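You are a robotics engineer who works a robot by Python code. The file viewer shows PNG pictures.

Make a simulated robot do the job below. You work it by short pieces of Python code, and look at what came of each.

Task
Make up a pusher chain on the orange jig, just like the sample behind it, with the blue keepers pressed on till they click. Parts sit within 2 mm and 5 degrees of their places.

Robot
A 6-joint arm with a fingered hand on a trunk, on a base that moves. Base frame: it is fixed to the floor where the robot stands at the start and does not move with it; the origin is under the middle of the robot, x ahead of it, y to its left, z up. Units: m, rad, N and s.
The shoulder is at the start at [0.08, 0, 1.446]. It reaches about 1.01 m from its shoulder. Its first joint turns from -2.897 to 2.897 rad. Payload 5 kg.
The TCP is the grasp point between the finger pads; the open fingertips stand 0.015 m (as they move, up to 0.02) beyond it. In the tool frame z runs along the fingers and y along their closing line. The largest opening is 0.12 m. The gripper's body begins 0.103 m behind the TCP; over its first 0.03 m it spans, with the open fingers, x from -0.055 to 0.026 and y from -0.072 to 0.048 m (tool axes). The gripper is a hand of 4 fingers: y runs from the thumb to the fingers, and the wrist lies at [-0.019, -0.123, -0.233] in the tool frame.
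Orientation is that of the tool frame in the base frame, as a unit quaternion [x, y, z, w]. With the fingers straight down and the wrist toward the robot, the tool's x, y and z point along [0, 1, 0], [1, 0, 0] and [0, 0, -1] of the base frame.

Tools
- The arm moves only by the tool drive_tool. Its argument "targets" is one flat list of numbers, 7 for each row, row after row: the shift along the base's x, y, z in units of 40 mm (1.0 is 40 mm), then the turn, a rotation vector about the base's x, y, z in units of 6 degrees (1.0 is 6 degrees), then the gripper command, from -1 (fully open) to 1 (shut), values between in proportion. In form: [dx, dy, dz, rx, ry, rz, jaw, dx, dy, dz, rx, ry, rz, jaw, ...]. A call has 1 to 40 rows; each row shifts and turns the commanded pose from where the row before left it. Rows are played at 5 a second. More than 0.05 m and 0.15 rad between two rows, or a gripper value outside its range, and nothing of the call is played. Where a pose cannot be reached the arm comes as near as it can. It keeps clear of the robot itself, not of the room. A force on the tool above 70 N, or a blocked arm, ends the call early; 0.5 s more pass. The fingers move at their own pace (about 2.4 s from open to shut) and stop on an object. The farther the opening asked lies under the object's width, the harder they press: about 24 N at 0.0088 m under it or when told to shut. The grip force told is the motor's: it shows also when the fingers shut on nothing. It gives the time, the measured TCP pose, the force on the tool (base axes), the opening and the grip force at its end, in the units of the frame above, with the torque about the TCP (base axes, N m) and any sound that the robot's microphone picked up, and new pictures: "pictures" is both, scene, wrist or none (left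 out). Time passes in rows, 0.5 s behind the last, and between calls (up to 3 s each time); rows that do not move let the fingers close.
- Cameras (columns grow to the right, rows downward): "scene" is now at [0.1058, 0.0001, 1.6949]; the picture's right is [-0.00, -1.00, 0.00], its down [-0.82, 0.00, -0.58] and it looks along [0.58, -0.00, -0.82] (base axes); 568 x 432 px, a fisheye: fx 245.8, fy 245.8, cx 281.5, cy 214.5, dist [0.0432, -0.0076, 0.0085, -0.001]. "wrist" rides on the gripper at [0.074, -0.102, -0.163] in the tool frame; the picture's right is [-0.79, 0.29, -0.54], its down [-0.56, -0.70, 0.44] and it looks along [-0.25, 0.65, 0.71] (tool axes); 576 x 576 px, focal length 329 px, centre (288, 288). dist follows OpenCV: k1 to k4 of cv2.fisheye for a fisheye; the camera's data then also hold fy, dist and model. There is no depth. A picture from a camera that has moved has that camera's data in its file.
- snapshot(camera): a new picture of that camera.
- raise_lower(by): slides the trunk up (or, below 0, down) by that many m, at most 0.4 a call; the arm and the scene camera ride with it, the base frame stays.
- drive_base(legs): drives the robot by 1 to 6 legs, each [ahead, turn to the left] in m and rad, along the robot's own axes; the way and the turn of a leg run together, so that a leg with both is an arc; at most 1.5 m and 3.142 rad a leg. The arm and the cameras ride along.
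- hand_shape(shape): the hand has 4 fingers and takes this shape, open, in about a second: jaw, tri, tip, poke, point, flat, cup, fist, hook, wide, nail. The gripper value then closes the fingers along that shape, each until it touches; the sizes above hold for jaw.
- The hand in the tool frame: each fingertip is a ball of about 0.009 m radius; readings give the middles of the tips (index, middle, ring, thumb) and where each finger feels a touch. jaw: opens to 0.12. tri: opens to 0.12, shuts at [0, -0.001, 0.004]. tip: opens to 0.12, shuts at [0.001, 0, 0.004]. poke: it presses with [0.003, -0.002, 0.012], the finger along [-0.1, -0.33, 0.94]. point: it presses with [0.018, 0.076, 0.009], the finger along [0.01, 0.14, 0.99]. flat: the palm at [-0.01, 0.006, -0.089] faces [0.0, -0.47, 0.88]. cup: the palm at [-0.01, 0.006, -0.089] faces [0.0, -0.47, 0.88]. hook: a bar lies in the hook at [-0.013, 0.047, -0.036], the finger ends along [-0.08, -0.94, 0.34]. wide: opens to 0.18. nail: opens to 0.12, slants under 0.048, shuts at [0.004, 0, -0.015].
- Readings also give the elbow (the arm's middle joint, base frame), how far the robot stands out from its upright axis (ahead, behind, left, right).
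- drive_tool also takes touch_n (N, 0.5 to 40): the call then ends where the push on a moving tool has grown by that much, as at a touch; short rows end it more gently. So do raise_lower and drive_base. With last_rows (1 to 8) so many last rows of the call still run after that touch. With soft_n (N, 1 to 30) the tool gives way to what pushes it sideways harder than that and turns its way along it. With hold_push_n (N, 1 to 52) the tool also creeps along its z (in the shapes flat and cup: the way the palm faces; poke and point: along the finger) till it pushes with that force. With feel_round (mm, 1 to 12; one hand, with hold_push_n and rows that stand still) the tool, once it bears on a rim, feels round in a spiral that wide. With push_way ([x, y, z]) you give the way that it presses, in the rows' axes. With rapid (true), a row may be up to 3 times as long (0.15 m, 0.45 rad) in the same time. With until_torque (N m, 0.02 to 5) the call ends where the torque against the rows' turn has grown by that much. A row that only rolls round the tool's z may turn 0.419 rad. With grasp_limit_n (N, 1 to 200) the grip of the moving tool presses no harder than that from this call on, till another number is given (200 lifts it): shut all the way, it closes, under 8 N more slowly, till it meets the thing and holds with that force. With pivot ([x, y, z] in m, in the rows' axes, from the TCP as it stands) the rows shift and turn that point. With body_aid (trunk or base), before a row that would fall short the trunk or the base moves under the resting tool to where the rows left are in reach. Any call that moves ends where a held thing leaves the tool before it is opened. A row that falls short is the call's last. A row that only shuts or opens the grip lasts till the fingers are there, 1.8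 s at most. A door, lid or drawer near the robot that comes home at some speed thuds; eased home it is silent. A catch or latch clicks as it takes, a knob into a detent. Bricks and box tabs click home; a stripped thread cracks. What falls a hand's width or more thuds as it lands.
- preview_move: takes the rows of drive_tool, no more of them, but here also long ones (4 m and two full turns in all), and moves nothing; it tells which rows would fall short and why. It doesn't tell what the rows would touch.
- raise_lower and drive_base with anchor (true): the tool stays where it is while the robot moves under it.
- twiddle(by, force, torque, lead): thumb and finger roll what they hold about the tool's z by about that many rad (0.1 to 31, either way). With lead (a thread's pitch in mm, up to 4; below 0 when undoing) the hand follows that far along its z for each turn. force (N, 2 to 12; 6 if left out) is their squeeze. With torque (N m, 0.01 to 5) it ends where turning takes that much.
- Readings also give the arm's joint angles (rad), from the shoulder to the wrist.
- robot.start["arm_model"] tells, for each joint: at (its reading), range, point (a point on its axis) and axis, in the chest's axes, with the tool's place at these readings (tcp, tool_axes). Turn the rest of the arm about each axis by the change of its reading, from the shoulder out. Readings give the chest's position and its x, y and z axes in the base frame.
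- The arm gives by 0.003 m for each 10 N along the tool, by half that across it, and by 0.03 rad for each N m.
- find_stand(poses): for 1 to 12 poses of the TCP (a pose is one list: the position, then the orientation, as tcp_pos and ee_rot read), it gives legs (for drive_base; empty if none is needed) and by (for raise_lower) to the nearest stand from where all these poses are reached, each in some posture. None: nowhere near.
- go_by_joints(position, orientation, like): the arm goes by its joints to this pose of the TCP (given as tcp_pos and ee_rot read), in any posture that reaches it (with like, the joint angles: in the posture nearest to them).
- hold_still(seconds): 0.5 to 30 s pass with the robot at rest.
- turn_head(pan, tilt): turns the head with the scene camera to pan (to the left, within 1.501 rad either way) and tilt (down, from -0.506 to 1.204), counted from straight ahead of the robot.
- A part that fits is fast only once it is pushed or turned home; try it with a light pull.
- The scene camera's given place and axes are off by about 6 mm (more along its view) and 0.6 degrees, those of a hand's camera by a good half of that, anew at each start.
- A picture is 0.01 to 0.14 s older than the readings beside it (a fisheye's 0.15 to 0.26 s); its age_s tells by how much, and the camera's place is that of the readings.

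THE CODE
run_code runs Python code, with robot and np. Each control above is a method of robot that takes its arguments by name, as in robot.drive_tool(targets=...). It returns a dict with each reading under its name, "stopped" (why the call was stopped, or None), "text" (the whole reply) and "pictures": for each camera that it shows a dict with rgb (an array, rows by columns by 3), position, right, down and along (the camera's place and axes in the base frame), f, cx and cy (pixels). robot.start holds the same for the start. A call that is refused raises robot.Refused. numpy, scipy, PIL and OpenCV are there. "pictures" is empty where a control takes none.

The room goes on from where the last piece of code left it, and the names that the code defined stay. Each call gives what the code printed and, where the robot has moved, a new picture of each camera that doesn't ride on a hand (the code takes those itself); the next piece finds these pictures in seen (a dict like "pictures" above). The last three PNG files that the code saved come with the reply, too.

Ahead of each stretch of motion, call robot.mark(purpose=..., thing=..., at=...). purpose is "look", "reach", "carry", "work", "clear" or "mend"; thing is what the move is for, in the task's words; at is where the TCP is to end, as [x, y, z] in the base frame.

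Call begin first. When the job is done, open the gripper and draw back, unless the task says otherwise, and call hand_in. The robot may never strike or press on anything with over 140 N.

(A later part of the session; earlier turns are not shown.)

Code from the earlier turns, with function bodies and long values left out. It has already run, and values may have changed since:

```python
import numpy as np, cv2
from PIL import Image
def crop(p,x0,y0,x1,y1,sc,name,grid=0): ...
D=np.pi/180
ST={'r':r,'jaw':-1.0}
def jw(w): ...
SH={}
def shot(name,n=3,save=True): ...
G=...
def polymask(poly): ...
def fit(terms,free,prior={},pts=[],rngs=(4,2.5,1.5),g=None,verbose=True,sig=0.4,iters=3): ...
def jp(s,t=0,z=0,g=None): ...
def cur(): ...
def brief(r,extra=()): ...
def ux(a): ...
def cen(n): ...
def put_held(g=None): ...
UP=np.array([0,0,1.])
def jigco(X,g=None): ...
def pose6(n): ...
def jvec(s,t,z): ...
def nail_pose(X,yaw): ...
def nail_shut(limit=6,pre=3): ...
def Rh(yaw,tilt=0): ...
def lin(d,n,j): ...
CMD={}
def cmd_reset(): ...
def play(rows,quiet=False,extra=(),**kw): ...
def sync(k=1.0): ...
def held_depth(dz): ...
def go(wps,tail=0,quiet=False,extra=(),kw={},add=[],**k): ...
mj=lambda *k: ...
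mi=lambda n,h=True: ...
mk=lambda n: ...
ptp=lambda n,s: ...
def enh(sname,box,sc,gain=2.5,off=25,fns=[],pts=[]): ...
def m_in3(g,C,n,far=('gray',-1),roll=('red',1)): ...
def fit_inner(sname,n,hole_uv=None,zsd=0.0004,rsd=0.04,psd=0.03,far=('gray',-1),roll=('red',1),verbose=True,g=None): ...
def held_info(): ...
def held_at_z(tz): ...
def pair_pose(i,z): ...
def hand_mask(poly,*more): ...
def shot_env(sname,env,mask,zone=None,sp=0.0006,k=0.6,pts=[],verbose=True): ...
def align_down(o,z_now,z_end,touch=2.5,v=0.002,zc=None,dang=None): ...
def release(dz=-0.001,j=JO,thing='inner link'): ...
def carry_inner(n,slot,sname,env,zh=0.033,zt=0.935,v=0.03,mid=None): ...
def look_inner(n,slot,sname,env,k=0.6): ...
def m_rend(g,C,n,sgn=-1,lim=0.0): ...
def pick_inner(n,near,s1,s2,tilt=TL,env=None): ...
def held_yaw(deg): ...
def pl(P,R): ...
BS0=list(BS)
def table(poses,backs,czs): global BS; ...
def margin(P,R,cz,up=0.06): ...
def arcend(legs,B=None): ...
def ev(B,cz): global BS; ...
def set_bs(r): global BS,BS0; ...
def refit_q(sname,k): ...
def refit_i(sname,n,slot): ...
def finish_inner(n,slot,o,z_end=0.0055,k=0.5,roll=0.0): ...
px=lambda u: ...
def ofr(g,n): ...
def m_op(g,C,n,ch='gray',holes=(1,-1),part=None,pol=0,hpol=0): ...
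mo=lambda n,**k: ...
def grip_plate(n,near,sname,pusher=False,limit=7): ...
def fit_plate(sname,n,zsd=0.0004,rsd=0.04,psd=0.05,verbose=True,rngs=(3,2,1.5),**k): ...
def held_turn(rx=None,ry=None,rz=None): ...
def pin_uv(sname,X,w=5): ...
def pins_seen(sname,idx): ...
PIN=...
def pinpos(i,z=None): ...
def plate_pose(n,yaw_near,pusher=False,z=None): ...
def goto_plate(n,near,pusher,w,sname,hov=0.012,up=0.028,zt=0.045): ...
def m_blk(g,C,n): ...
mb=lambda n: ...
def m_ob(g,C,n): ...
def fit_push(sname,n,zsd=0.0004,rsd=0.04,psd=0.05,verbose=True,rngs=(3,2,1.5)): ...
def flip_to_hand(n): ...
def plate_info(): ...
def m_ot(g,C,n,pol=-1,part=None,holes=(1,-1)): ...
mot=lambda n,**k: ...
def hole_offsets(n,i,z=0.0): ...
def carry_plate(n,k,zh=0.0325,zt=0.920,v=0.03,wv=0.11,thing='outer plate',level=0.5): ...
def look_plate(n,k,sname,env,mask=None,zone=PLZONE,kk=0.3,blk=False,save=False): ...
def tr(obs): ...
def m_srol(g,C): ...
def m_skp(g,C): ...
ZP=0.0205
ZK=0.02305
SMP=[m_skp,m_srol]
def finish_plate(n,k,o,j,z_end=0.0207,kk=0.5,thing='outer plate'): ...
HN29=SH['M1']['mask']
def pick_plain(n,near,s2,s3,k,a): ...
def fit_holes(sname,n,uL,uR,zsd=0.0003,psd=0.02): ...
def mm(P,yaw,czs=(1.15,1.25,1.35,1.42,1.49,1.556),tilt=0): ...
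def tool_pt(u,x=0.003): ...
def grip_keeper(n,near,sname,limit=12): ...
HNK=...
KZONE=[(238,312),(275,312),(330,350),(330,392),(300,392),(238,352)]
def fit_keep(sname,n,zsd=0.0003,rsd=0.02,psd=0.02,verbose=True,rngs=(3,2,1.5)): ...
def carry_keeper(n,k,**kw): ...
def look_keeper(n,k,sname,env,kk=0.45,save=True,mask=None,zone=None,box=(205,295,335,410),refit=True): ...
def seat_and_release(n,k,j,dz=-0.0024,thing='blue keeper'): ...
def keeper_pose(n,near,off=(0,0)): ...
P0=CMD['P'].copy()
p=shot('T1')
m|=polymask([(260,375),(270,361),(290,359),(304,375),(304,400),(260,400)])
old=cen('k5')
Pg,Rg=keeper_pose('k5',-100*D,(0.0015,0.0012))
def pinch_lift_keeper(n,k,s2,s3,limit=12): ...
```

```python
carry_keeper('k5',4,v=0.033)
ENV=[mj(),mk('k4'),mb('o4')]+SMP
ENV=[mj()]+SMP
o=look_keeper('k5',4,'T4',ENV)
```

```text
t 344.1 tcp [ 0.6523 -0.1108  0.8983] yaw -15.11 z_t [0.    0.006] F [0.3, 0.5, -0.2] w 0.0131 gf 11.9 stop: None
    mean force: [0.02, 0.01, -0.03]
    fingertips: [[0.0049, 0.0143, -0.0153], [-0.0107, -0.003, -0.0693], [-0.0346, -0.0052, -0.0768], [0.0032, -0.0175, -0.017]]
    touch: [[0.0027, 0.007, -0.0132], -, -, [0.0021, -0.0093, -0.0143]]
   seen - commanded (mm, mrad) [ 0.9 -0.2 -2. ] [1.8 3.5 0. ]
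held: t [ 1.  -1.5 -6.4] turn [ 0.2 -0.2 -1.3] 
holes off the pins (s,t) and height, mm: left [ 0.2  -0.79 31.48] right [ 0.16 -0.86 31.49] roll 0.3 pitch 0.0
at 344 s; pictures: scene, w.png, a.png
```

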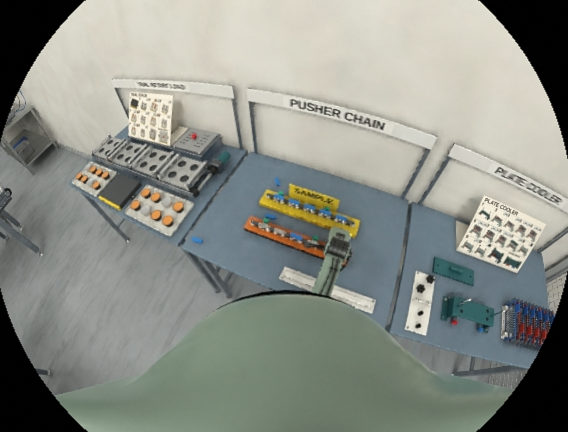

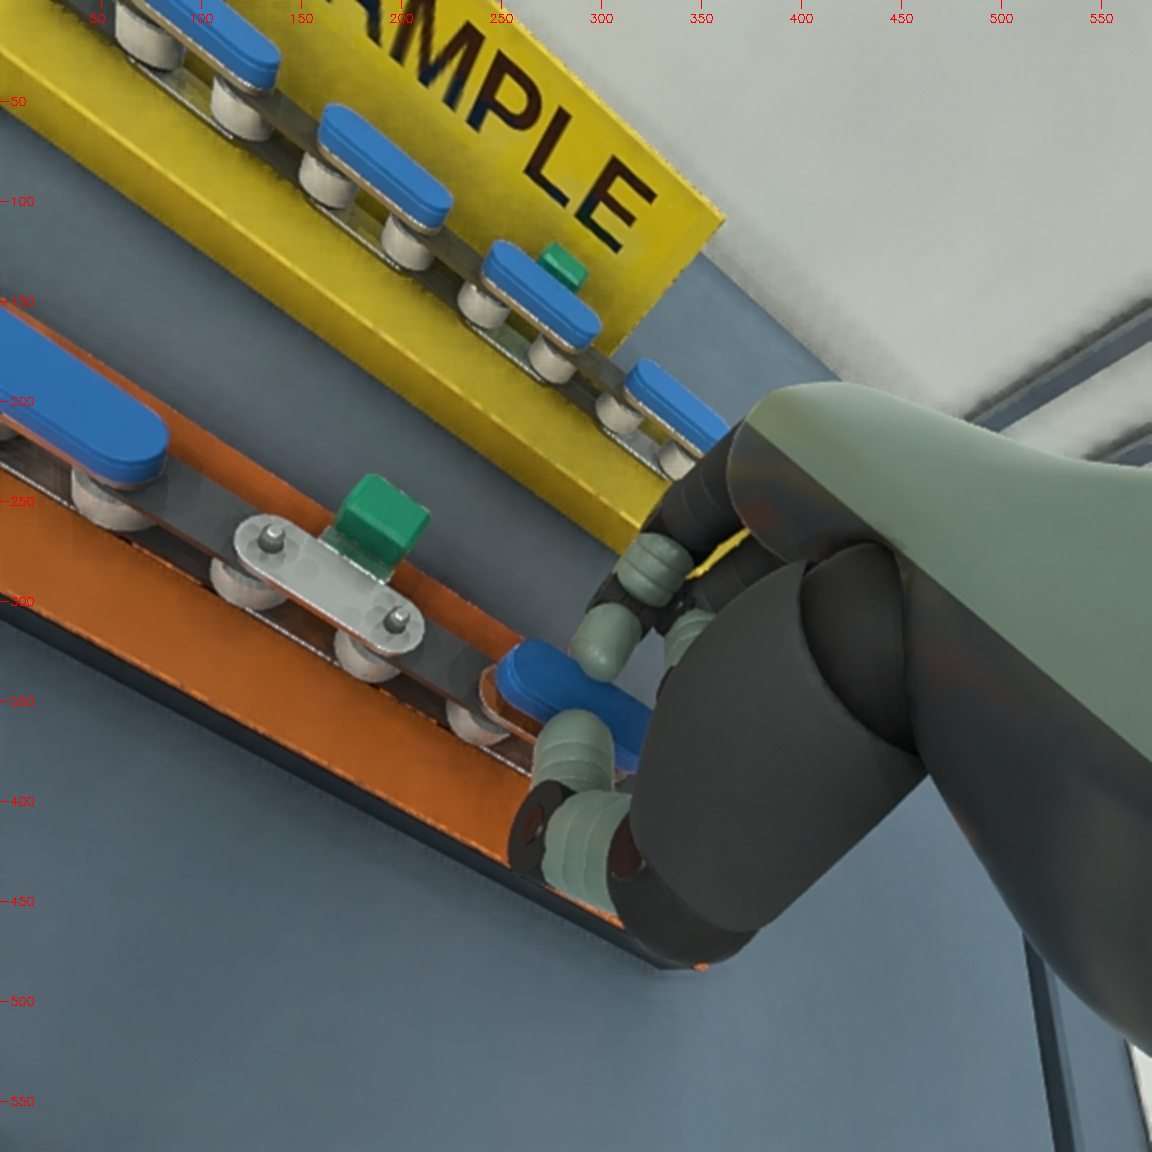

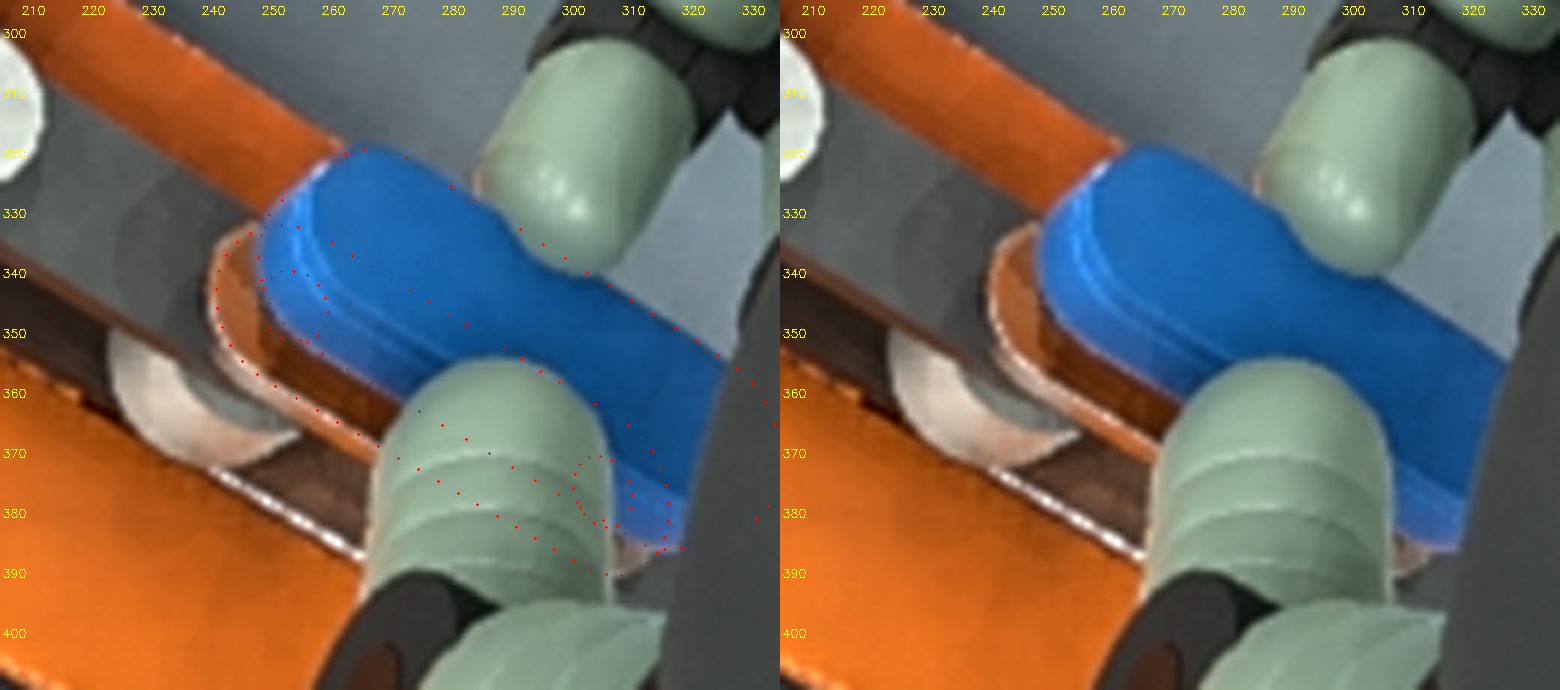

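```python
pins_seen('T4',[7,8]); pins_seen('S4',[2,3,4]); pins_seen('R4',[1,2])
for n,s in (('o4','T4'),('o1','S4'),('o2','R4')):
    g=dict(G); SH[s]['mask']=hand_mask(SH[s]['mask'],KZONE); fit([(s,mot(n,pol=1,holes=()))]+([(s,mb(n))] if n!='o1' else []),pose6(n),{n+'z':(G['jz']+ZP,0.0004),n+'r':(0,0.05),n+'p':(0,0.01)},rngs=(3,2,1.5),g=g,verbose=False)
    k={'o2':0,'o1':1,'o4':3}[n]; O,R=ofr(g,n); sg=np.sign(R[:,0]@jvec(1,0,0))
    print(n,[((jigco(O+R@[q*sg*0.01905,0,0])-[0.20955-0.0381*(2*k+1+(q<0)),0,0])*1e3).round(2).tolist() for q in (1,-1)],'roll',round(g[n+'r']/D,1))
def press_keeper(o,dang=None):
    z=o[:,2].mean(); r=align_down(o,z,0.0215,touch=4.0,v=0.0014,zc=min(z,0.0305),dang=dang); return r
r=press_keeper(np.array([[-0.0001,-0.0006,0.0315],[-0.0001,-0.0007,0.0315]]))
o=look_keeper('k5',4,'T5',ENV,kk=0.3,save=False)
```

```text
T4 {7: [-0.01, 0.35], 8: [-0.02, 1.28]}
S4 {2: [-0.49, 1.38], 3: [-0.39, 0.54], 4: [-0.35, 0.64]}
R4 {1: [-0.33, 1.16], 2: [-0.34, 1.16]}
o4 [[-0.62, 0.1, 20.73], [-0.61, 1.03, 20.7]] roll 5.0
o1 [[-0.58, 0.01, 20.72], [-0.58, 0.1, 20.7]] roll -5.3
o2 [[-0.93, 1.15, 20.82], [-0.93, 1.22, 20.77]] roll 5.4
t 346.5 tcp [ 0.6527 -0.1117  0.8907] yaw -15.12 z_t [0.004 0.004] F [1.3, -0.3, 1.7] w 0.0127 gf 11.9 stop: stopped in row 8: the force on the tool changed by as much as was asked; the commanded pose now lies on the row's line, as far along as the tool got
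    fingertips: [[0.0049, 0.0143, -0.0153], [-0.0107, -0.003, -0.0693], [-0.0346, -0.0052, -0.0768], [0.003, -0.0176, -0.0166]]
    touch: [[0.0017, 0.0073, -0.0108], -, -, [0.0029, -0.0095, -0.0154]]
    heard: snap
    stopped in row 8: the force on the tool changed by as much as was asked; the commanded pose now lies on the row's line, as far along as the tool got
   seen - commanded (mm, mrad) [-0.7 -0.2 -1.3] [ 0.3  2.2 -0.3]
held: t [ 0.9 -1.6 -6.4] turn [ 0.2 -0.3 -0.2] 
holes off the pins (s,t) and height, mm: left [ 0.16 -0.95 23.04] right [ 0.11 -0.33 23.08] roll 0.2 pitch 0.1
at 346 s; pictures: scene, a.png
```

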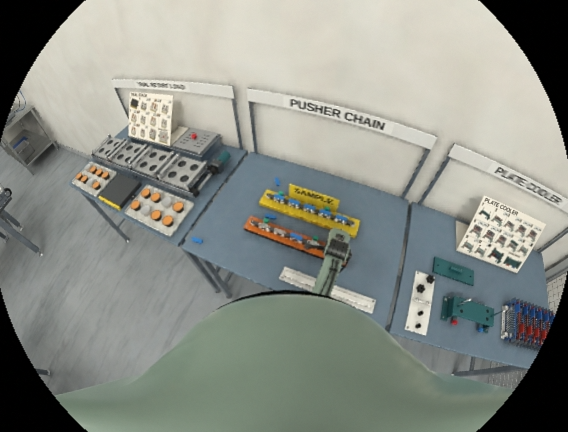

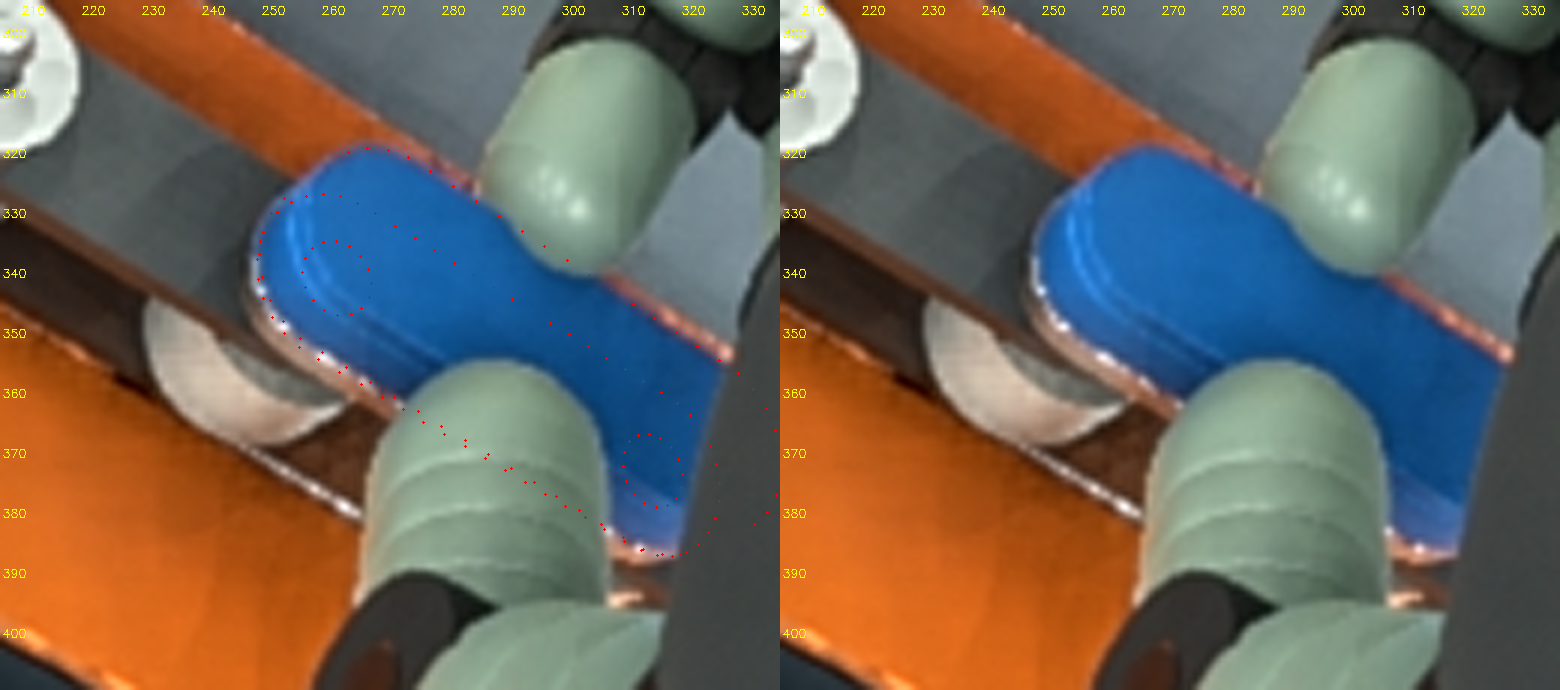

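```python
def pull_check(n,k,s0,s1,env,up=0.0024,**kw):
    robot.mark(purpose='work',thing='blue keeper',at=[float(x) for x in CMD['P']+up*UP]); j=ST['jaw']
    r=play(lin(up*UP,2,j)+lin([0,0,0],3,j))
    o=look_keeper(n,k,s1,env,kk=0,save=False,**kw); box=kw.get('box',(205,305,290,395))
    Image.fromarray(np.hstack([crop(SH[s],*box,6,None,10) for s in (s0,s1)])).save('a.png'); return o
o=pull_check('k5',4,'T5','T6',ENV)
set_bs(ST['r'])
for b in (0.10,0.12,0.14):
    BS=arcend([(b,0)]); print('ahead',b); cz=(1.36,1.40,1.44,1.48,1.52,1.556)
    print('k1 len',mm(cen('k1')+0.015*UP,23,cz)); print('k2 len',mm(cen('k2')+0.015*UP,82,cz)); print('k3 cross',mm(cen('k3')-0.006*UP,-8,cz))
    for k in (0,3): print('slot',k,'+75',mm(jp((2-k)*0.0762,0,0.038),75,cz)); 
    print('slot 1 -15',mm(jp(0.0762,0,0.018),-15,cz))
BS=list(BS0)
```

```text
t 347.6 tcp [ 0.6525 -0.1117  0.8902] yaw -15.10 z_t [0.001 0.004] F [0.2, -0.1, -1.4] w 0.0121 gf 11.9 stop: None
    mean force: [0.53, 0.1, -1.42]
    touch: [[0.0018, 0.0071, -0.0128], -, -, [0.0031, -0.0099, -0.0165]]
   seen - commanded (mm, mrad) [-0.6 -0.1 -2.5] [ 0.4  3.2 -0.2]
held: t [ 1.  -1.8 -6.4] turn [ 0.3 -0.4 -0. ] 
holes off the pins (s,t) and height, mm: left [ 0.25 -0.86 23.8 ] right [ 0.2  -0.09 23.9 ] roll 0.3 pitch 0.1
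[0.0706, -0.0062, 0.15339437710372156]
ahead 0.1
k1 len 1.36: 0.66 1.40: 0.45 1.44:-1.00 1.48:-1.00 1.52:-1.00 1.56:-1.00
k2 len 1.36: 0.15 1.40: 0.23 1.44: 0.31 1.48: 0.40 1.52: 0.49 1.56: 0.58
k3 cross 1.36: 0.24 1.40: 0.33 1.44: 0.42 1.48: 0.51 1.52: 0.60 1.56: 0.70
slot 0 +75 1.36: 0.03 1.40: 0.11 1.44: 0.20 1.48: 0.29 1.52: 0.38 1.56: 0.46
slot 3 +75 1.36:-1.00 1.40:-1.00 1.44:-1.00 1.48:-1.00 1.52: 0.07 1.56: 0.15
slot 1 -15 1.36: 0.20 1.40: 0.26 1.44: 0.23 1.48: 0.21 1.52: 0.20 1.56: 0.20
ahead 0.12
k1 len 1.36: 0.80 1.40: 0.70 1.44: 0.46 1.48:-1.00 1.52:-1.00 1.56:-1.00
k2 len 1.36: 0.12 1.40: 0.20 1.44: 0.28 1.48: 0.37 1.52: 0.46 1.56: 0.55
k3 cross 1.36: 0.21 1.40: 0.30 1.44: 0.39 1.48: 0.48 1.52: 0.57 1.56: 0.66
slot 0 +75 1.36: 0.01 1.40: 0.09 1.44: 0.18 1.48: 0.27 1.52: 0.36 1.56: 0.44
slot 3 +75 1.36:-1.00 1.40:-1.00 1.44:-1.00 1.48:-1.00 1.52: 0.05 1.56: 0.13
slot 1 -15 1.36: 0.18 1.40: 0.22 1.44: 0.18 1.48: 0.16 1.52: 0.15 1.56: 0.15
ahead 0.14
k1 len 1.36: 0.74 1.40: 0.84 1.44: 0.70 1.48: 0.42 1.52:-1.00 1.56:-1.00
k2 len 1.36: 0.09 1.40: 0.17 1.44: 0.26 1.48: 0.34 1.52: 0.43 1.56: 0.52
k3 cross 1.36: 0.18 1.40: 0.27 1.44: 0.36 1.48: 0.45 1.52: 0.54 1.56: 0.63
slot 0 +75 1.36:-1.00 1.40: 0.07 1.44: 0.16 1.48: 0.26 1.52: 0.35 1.56: 0.39
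slot 3 +75 1.36:-1.00 1.40:-1.00 1.44:-1.00 1.48:-1.00 1.52: 0.03 1.56: 0.11
slot 1 -15 1.36: 0.17 1.40: 0.17 1.44: 0.13 1.48: 0.11 1.52: 0.10 1.56: 0.11
at 348 s; pictures: scene, a.png
```

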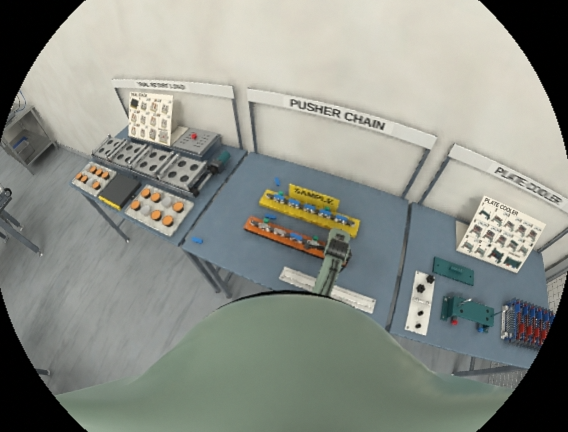

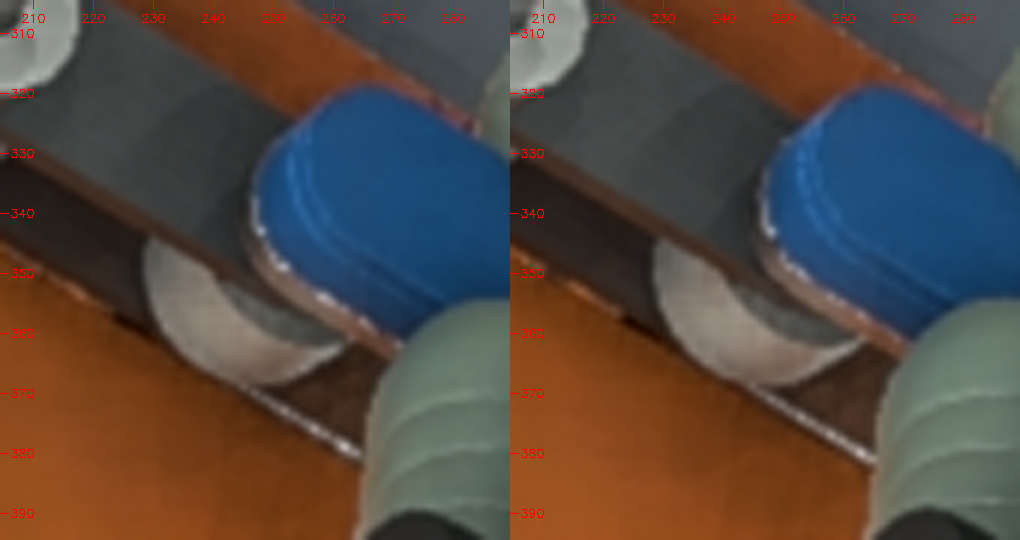

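```python
seat_and_release('k5',4,jw(0.029),dz=-0.0018)
Pg,Rg=keeper_pose('k3',-8*D); P0=CMD['P'].copy()
robot.mark(purpose='reach',thing='blue keeper',at=[float(x) for x in Pg])
Pm=Pg-0.11*ux(BS0[2])+0.05*UP
r=go([(P0+0.036*UP,None),(np.r_[(P0+0.45*(Pm-P0))[:2],0.93],None),(Pm,Rg)],v=0.045,wv=0.12,blend=0.02,acc=3)
r=robot.drive_base(legs=[[0.11,0.0]]); ST['r']=r; brief(r,('robot x','chest p')); cmd_reset(); set_bs(r)
r=go([(Pg+0.018*UP,Rg)],v=0.012,wv=0.05,acc=2,tail=1)
p=shot('U1'); p['mask']=HN29
```

```text
t 349.7 tcp [ 0.6527 -0.1117  0.8899] yaw -15.11 z_t [0.001 0.004] F [0.6, -0.1, 0.2] w 0.0296 gf 0.0 stop: None
    mean force: [0.01, 0.07, -0.2]
t 353.4 tcp [0.5211 0.4615 0.8927] yaw -8.40 z_t [0.002 0.002] F [-0.6, -0.4, -0.1] w 0.0291 gf 0.0 stop: None
t 354.8 tcp [0.6298 0.4778 0.8958] yaw -8.30 z_t [0.003 0.003] F [0.1, 0.6, 0.7] w 0.0291 gf 0.1 stop: None
    robot x, y, heading: [0.1775, 0.0122, 0.154]
    chest position: [0.1754, 0.0103, 1.5553]
[0.1769, 0.0103, 0.15339437710372156]
t 355.9 tcp [0.6317 0.4803 0.8587] yaw -8.31 z_t [0.001 0.001] F [-0.6, -0.7, 1.1] w 0.0291 gf 0.0 stop: None
at 356 s; pictures: scene, w.png
```

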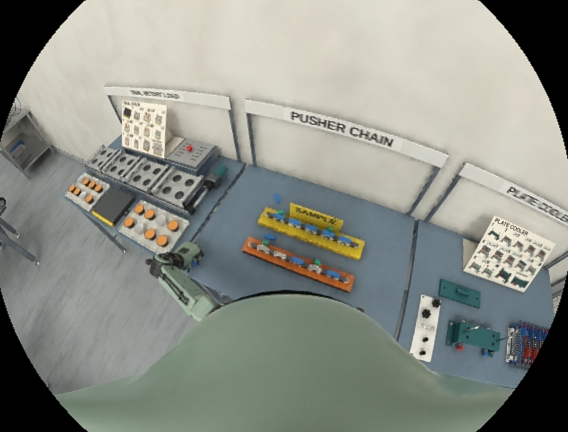

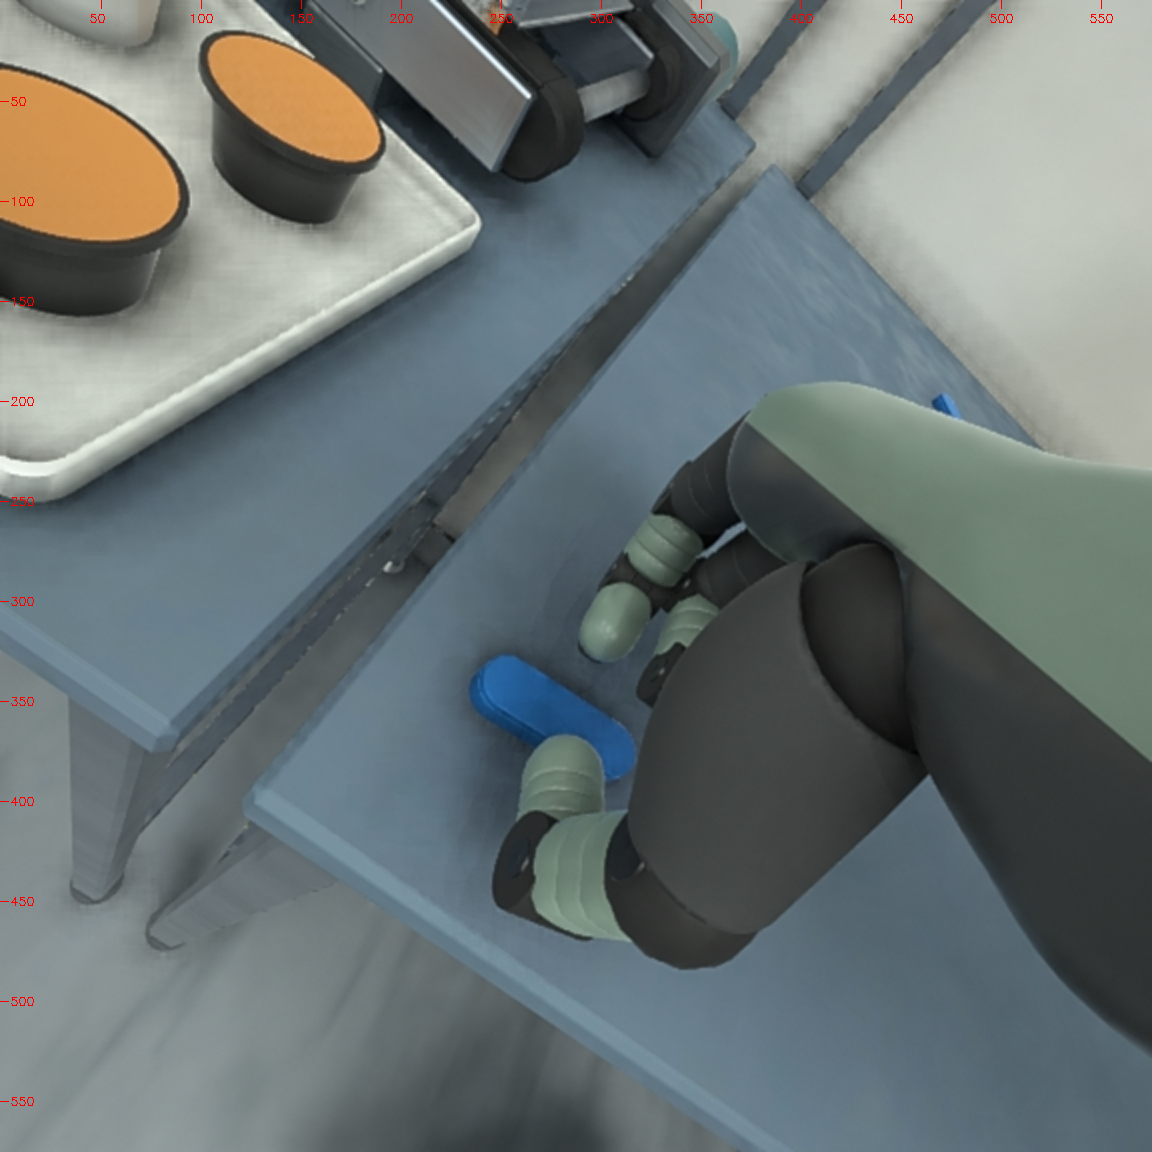

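```python
sync(0.6); old=cen('k3'); fit([('U1',mk('k3'))],['k3x','k3y','k3a'],{},rngs=(4,3,2,1.5)); print((cen('k3')-old)*1e3)
Pg,Rg=keeper_pose('k3',-8*D)
r=go([(Pg+0.009*UP,Rg),(Pg+0.0012*UP,Rg)],v=0.005,wv=0.03,acc=1,blend=0.002)
pinch_lift_keeper('k3',1,'U2','U3')
```

```text
seen - commanded (mm, mrad) [ 1.9  1.6 -3. ] [ 1.1 -0.7 -1.4]
U1 n34 0.28
k3x 630.58+-0.13, k3y 482.68+-0.21, k3a 81.83+-0.50 deg
[1.373  0.8402 0.    ]
t 356.8 tcp [0.6309 0.4788 0.8446] yaw -8.33 z_t [-0.001  0.002] F [-0.1, -0.1, 1.1] w 0.0294 gf 0.1 stop: None
    touch: [[0.0081, 0.0184, -0.0054], -, -, -]
t 358.5 tcp [0.6321 0.4784 0.8425] yaw -8.30 z_t [0.001 0.003] F [-0.8, 0.5, 2.0] w 0.014 gf 12.3 stop: None
    mean force: [0.45, -0.35, 2.47]
    fingertips: [[0.0049, 0.0142, -0.0159], [-0.0113, -0.004, -0.059], [-0.0315, -0.008, -0.0691], [0.0034, -0.0179, -0.0172]]
    touch: [[0.0045, 0.0094, -0.0124], -, -, [0.0033, -0.0103, -0.0153]]
U2 n25 0.23
k3x 629.95+-0.22, k3y 481.31+-0.24, k3z 850.23+-0.29, k3a 83.46+-0.57 deg, k3r -0.00+-0.57 deg, k3p 0.00+-0.56 deg
held: t [ 2.6 -2.5 -7.8] turn [ 0.  -0.2 -1.8] 
t 359.9 tcp [0.6321 0.4799 0.8751] yaw -8.34 z_t [0.001 0.003] F [0.0, 0.0, 0.0] w 0.0122 gf 11.3 stop: None
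    fingertips: [[0.005, 0.0131, -0.015], [-0.0111, -0.0034, -0.0695], [-0.0325, -0.0046, -0.0778], [0.0034, -0.0179, -0.0172]]
    touch: [[0.0031, 0.0063, -0.0135], -, -, [0.002, -0.011, -0.0136]]
U3 n26 0.20
k3x 629.38+-0.25, k3y 483.18+-0.37, k3z 882.82+-0.29, k3a 82.84+-1.20 deg, k3r 0.21+-1.67 deg, k3p -0.47+-1.84 deg
held: t [ 2.9 -3.1 -7.7] turn [ 0.2  0.3 -1.2]
at 360 s; pictures: scene, a.png
```

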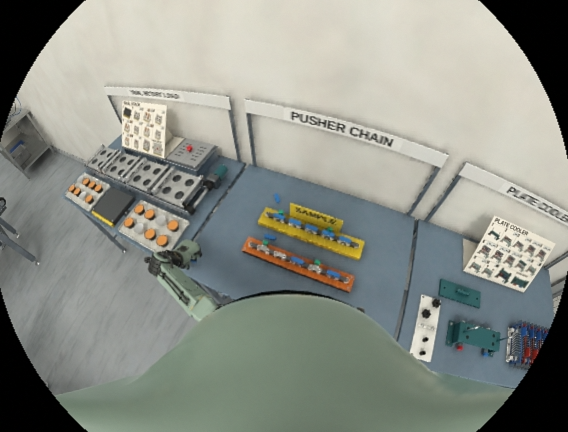

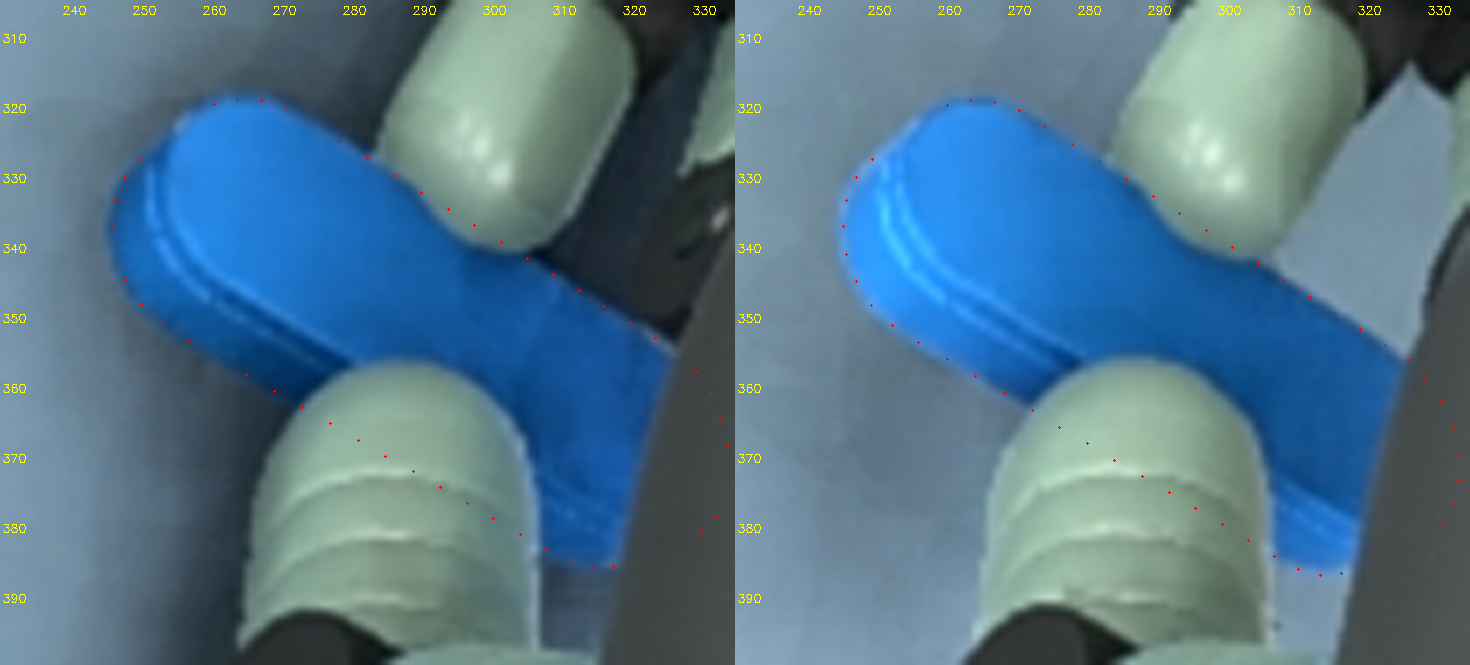

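```python
held_at_z(-0.0063); plate_info()
PIN.update({1:(-0.6,0.55),2:(-0.6,0.55),3:(-0.55,-0.2),4:(-0.55,-0.2),7:(-0.4,-0.25),8:(-0.4,0.55)})
def set_plate(n,k):
    X,a=pair_pose(2*k+1,ZP); G.update({n+'x':X[0],n+'y':X[1],n+'z':X[2],n+'a':a-np.pi*(n in ('o2','o4')),n+'r':0.,n+'p':0.})
for n,k in (('o2',0),('o1',1),('o4',3)): set_plate(n,k)
carry_keeper('k3',1,v=0.035)
ENV=[mj(),mk('k1'),mi('i6',False)]+SMP
o=look_keeper('k3',1,'U4',ENV)
```

```text
held: t [ 2.2 -2.2 -6.3] turn [ 0.2  0.3 -1.2] 
t 363.6 tcp [0.7086 0.1086 0.9009] yaw -15.90 z_t [-0.007 -0.002] F [1.0, -0.1, -0.8] w 0.0121 gf 12.2 stop: None
    mean force: [-0.32, 0.44, -0.17]
    fingertips: [[0.005, 0.0131, -0.015], [-0.0111, -0.0034, -0.0695], [-0.0325, -0.0046, -0.0778], [0.0034, -0.0179, -0.0172]]
    touch: [[0.0028, 0.0076, -0.0138], -, -, [0.0015, -0.0107, -0.0133]]
   seen - commanded (mm, mrad) [-0.6  1.1  0.4] [0.3 7.3 4.3]
held: t [ 2.7 -2.2 -6.3] turn [ 0.2  0.7 -2.2] 
holes off the pins (s,t) and height, mm: left [ 1.37  1.15 34.06] right [ 1.38  0.32 33.76] roll 0.5 pitch -0.5
at 364 s; pictures: scene, w.png, a.png
```

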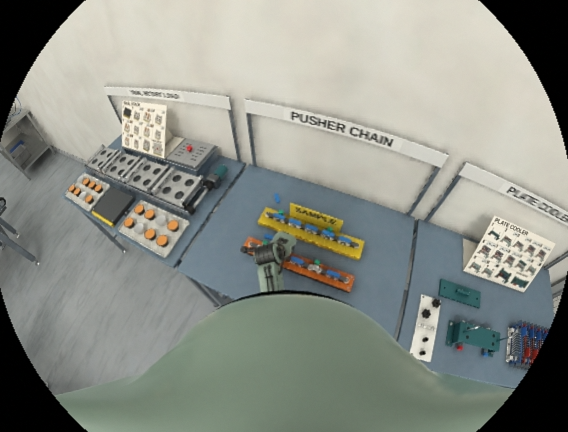

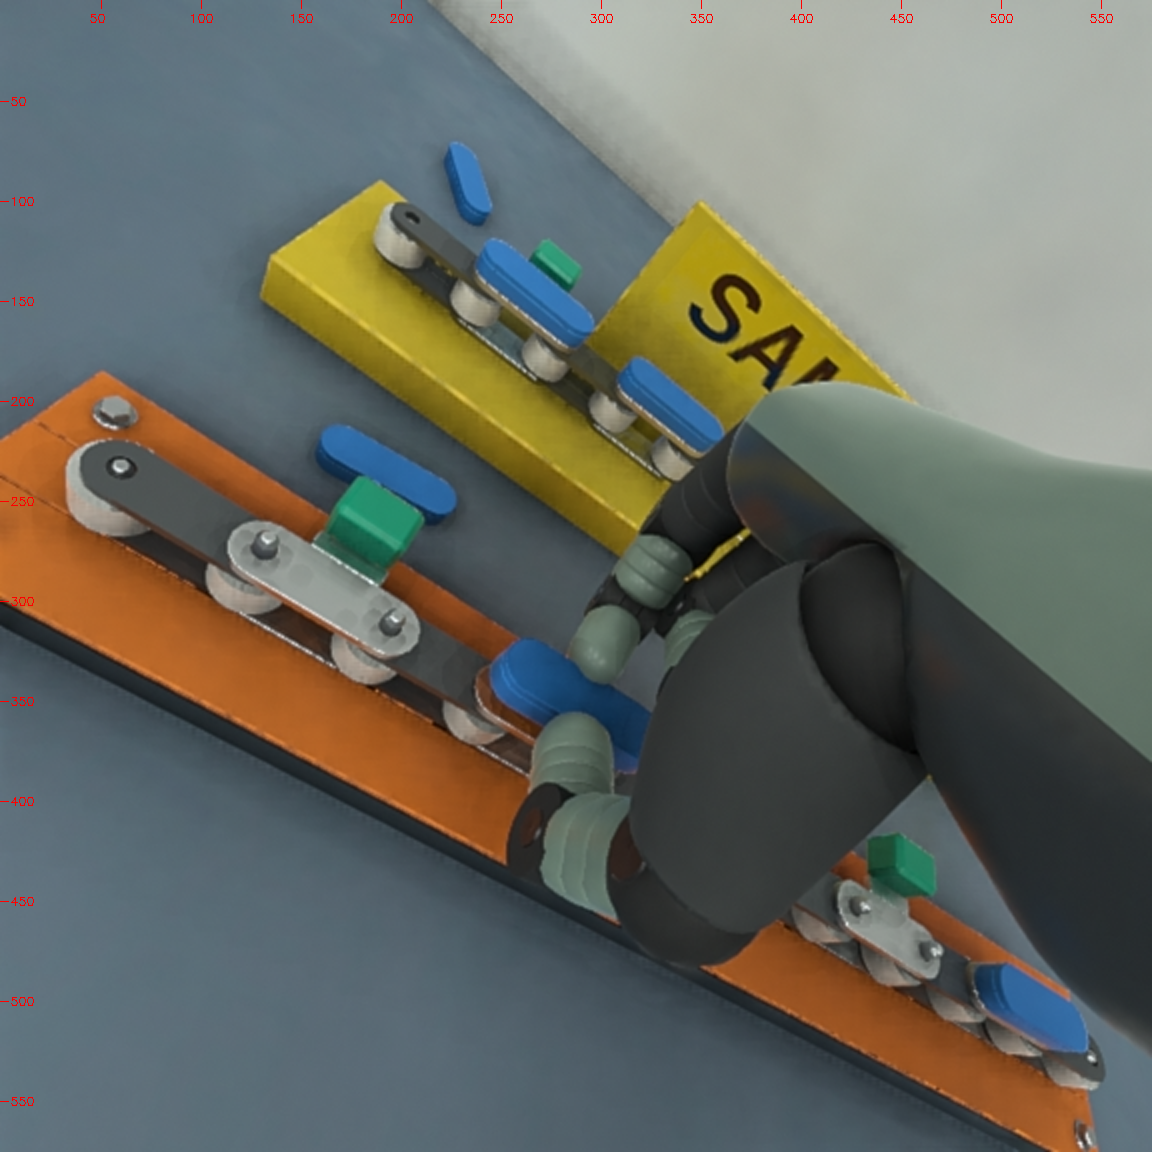

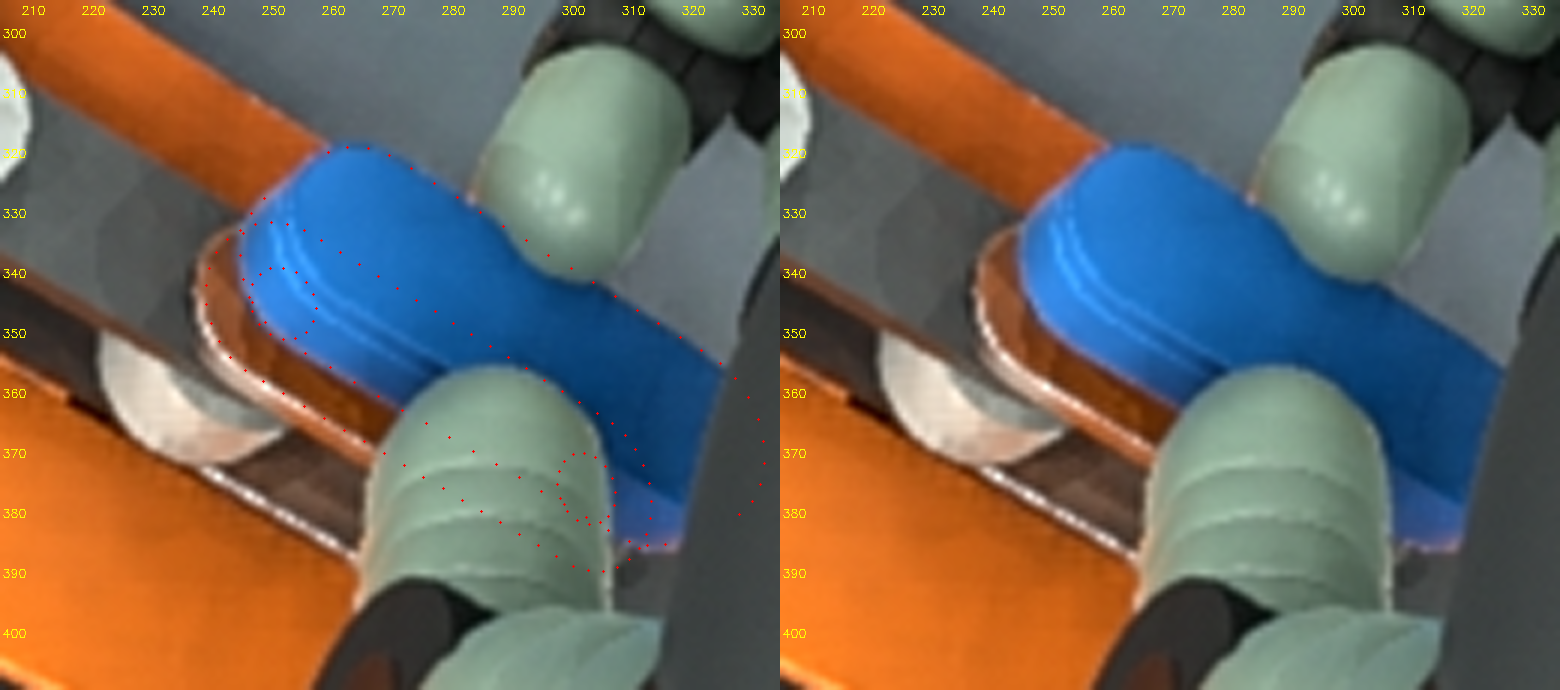

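```python
pins_seen('U4',[1,2,7,8])
r=press_keeper(np.array([[0.0009,0.0009,0.0339],[0.0009,0.0005,0.0339]]))
o=look_keeper('k3',1,'U5',ENV,kk=0.3,save=False)
```

```text
U4 {1: [-0.42, 1.26], 2: [-0.21, 1.29], 7: [0.59, 0.95], 8: [0.06, 1.15]}
t 365.9 tcp [0.7096 0.1095 0.8884] yaw -16.30 z_t [-0.006 -0.003] F [0.5, 0.4, 0.6] w 0.0086 gf 11.8 stop: None
    fingertips: [[0.0066, 0.0092, -0.0162], [-0.0111, -0.0034, -0.0695], [-0.0325, -0.0046, -0.0778], [0.0031, -0.0148, -0.0171]]
    touch: [[0.0053, 0.0048, -0.0157], -, -, [0.0036, -0.0096, -0.016]]
    heard: snap
   seen - commanded (mm, mrad) [-0.5  0.5  0.1] [-0.1  3.8  3.6]
held: t [ 2.  -1.  -6.4] turn [ 0.2  0.6 -3.5] 
holes off the pins (s,t) and height, mm: left [ 0.11  0.23 21.73] right [ 0.13 -1.12 21.48] roll 0.4 pitch -0.4
at 366 s; pictures: scene, a.png
```

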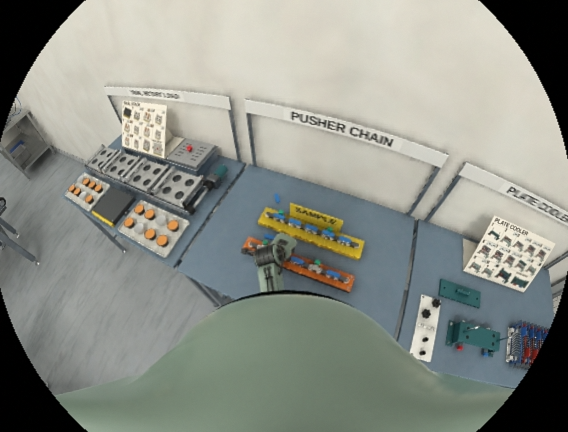

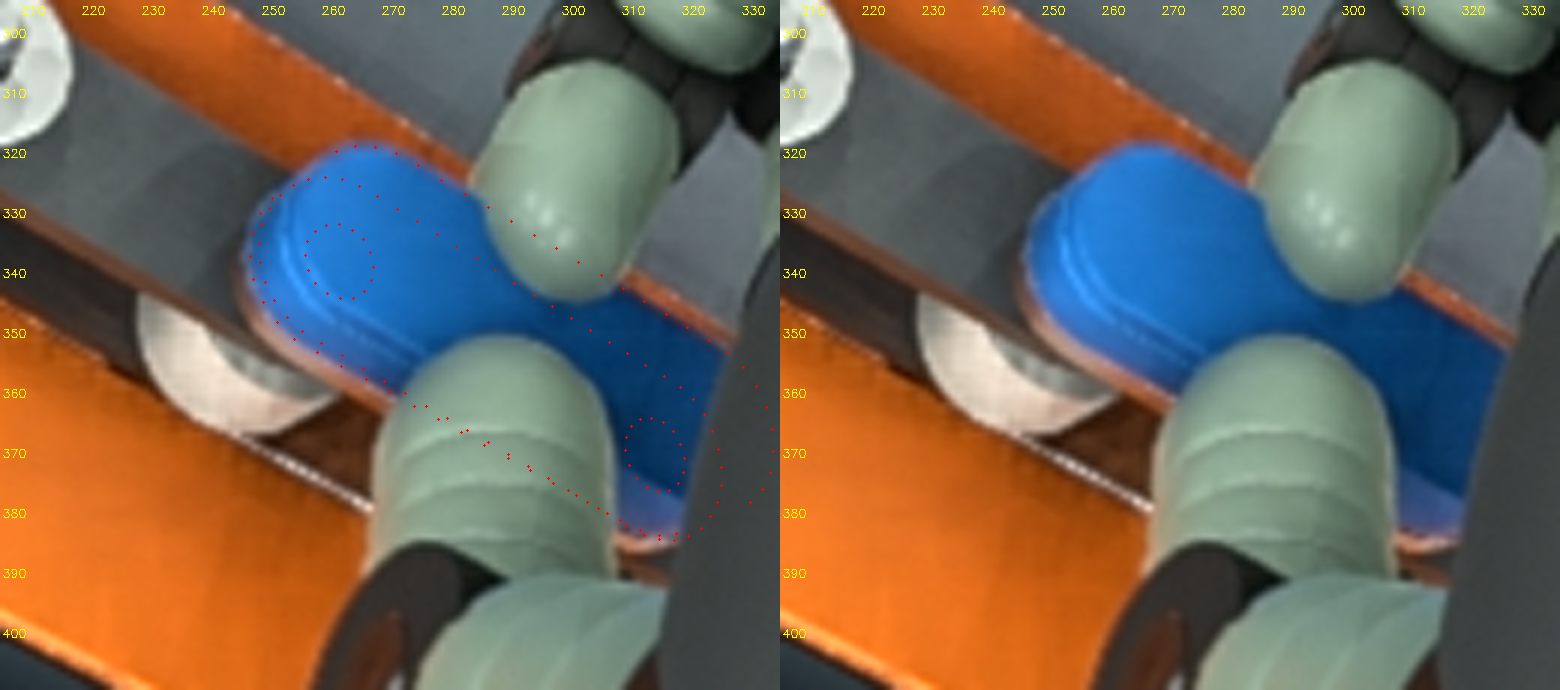

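```python
held_depth(0.0013)
o=pull_check('k3',1,'U5','U6',ENV,up=0.0022)
print(ST['r']['fingertips'])
```

```text
t 367.5 tcp [0.7108 0.1086 0.8905] yaw -16.40 z_t [-0.005 -0.001] F [-0.2, -0.2, -1.9] w 0.0051 gf 12.4 stop: None
    mean force: [0.84, 0.28, -1.95]
    touch: [[0.0048, 0.0063, -0.0139], -, -, [0.0029, -0.0104, -0.0168]]
   seen - commanded (mm, mrad) [ 0.   0.2 -0.7] [0.7 3.7 2.4]
held: t [ 2.  -2.3 -7.6] turn [ 0.2  0.7 -3.4] 
holes off the pins (s,t) and height, mm: left [ 0.09  1.07 24.51] right [ 0.11 -0.22 24.15] roll 0.5 pitch -0.5
[[0.0048, 0.0092, -0.0142], [-0.0111, -0.0034, -0.0695], [-0.0325, -0.0046, -0.0778], [0.003, -0.0144, -0.0169]]
at 368 s; pictures: scene, a.png
```

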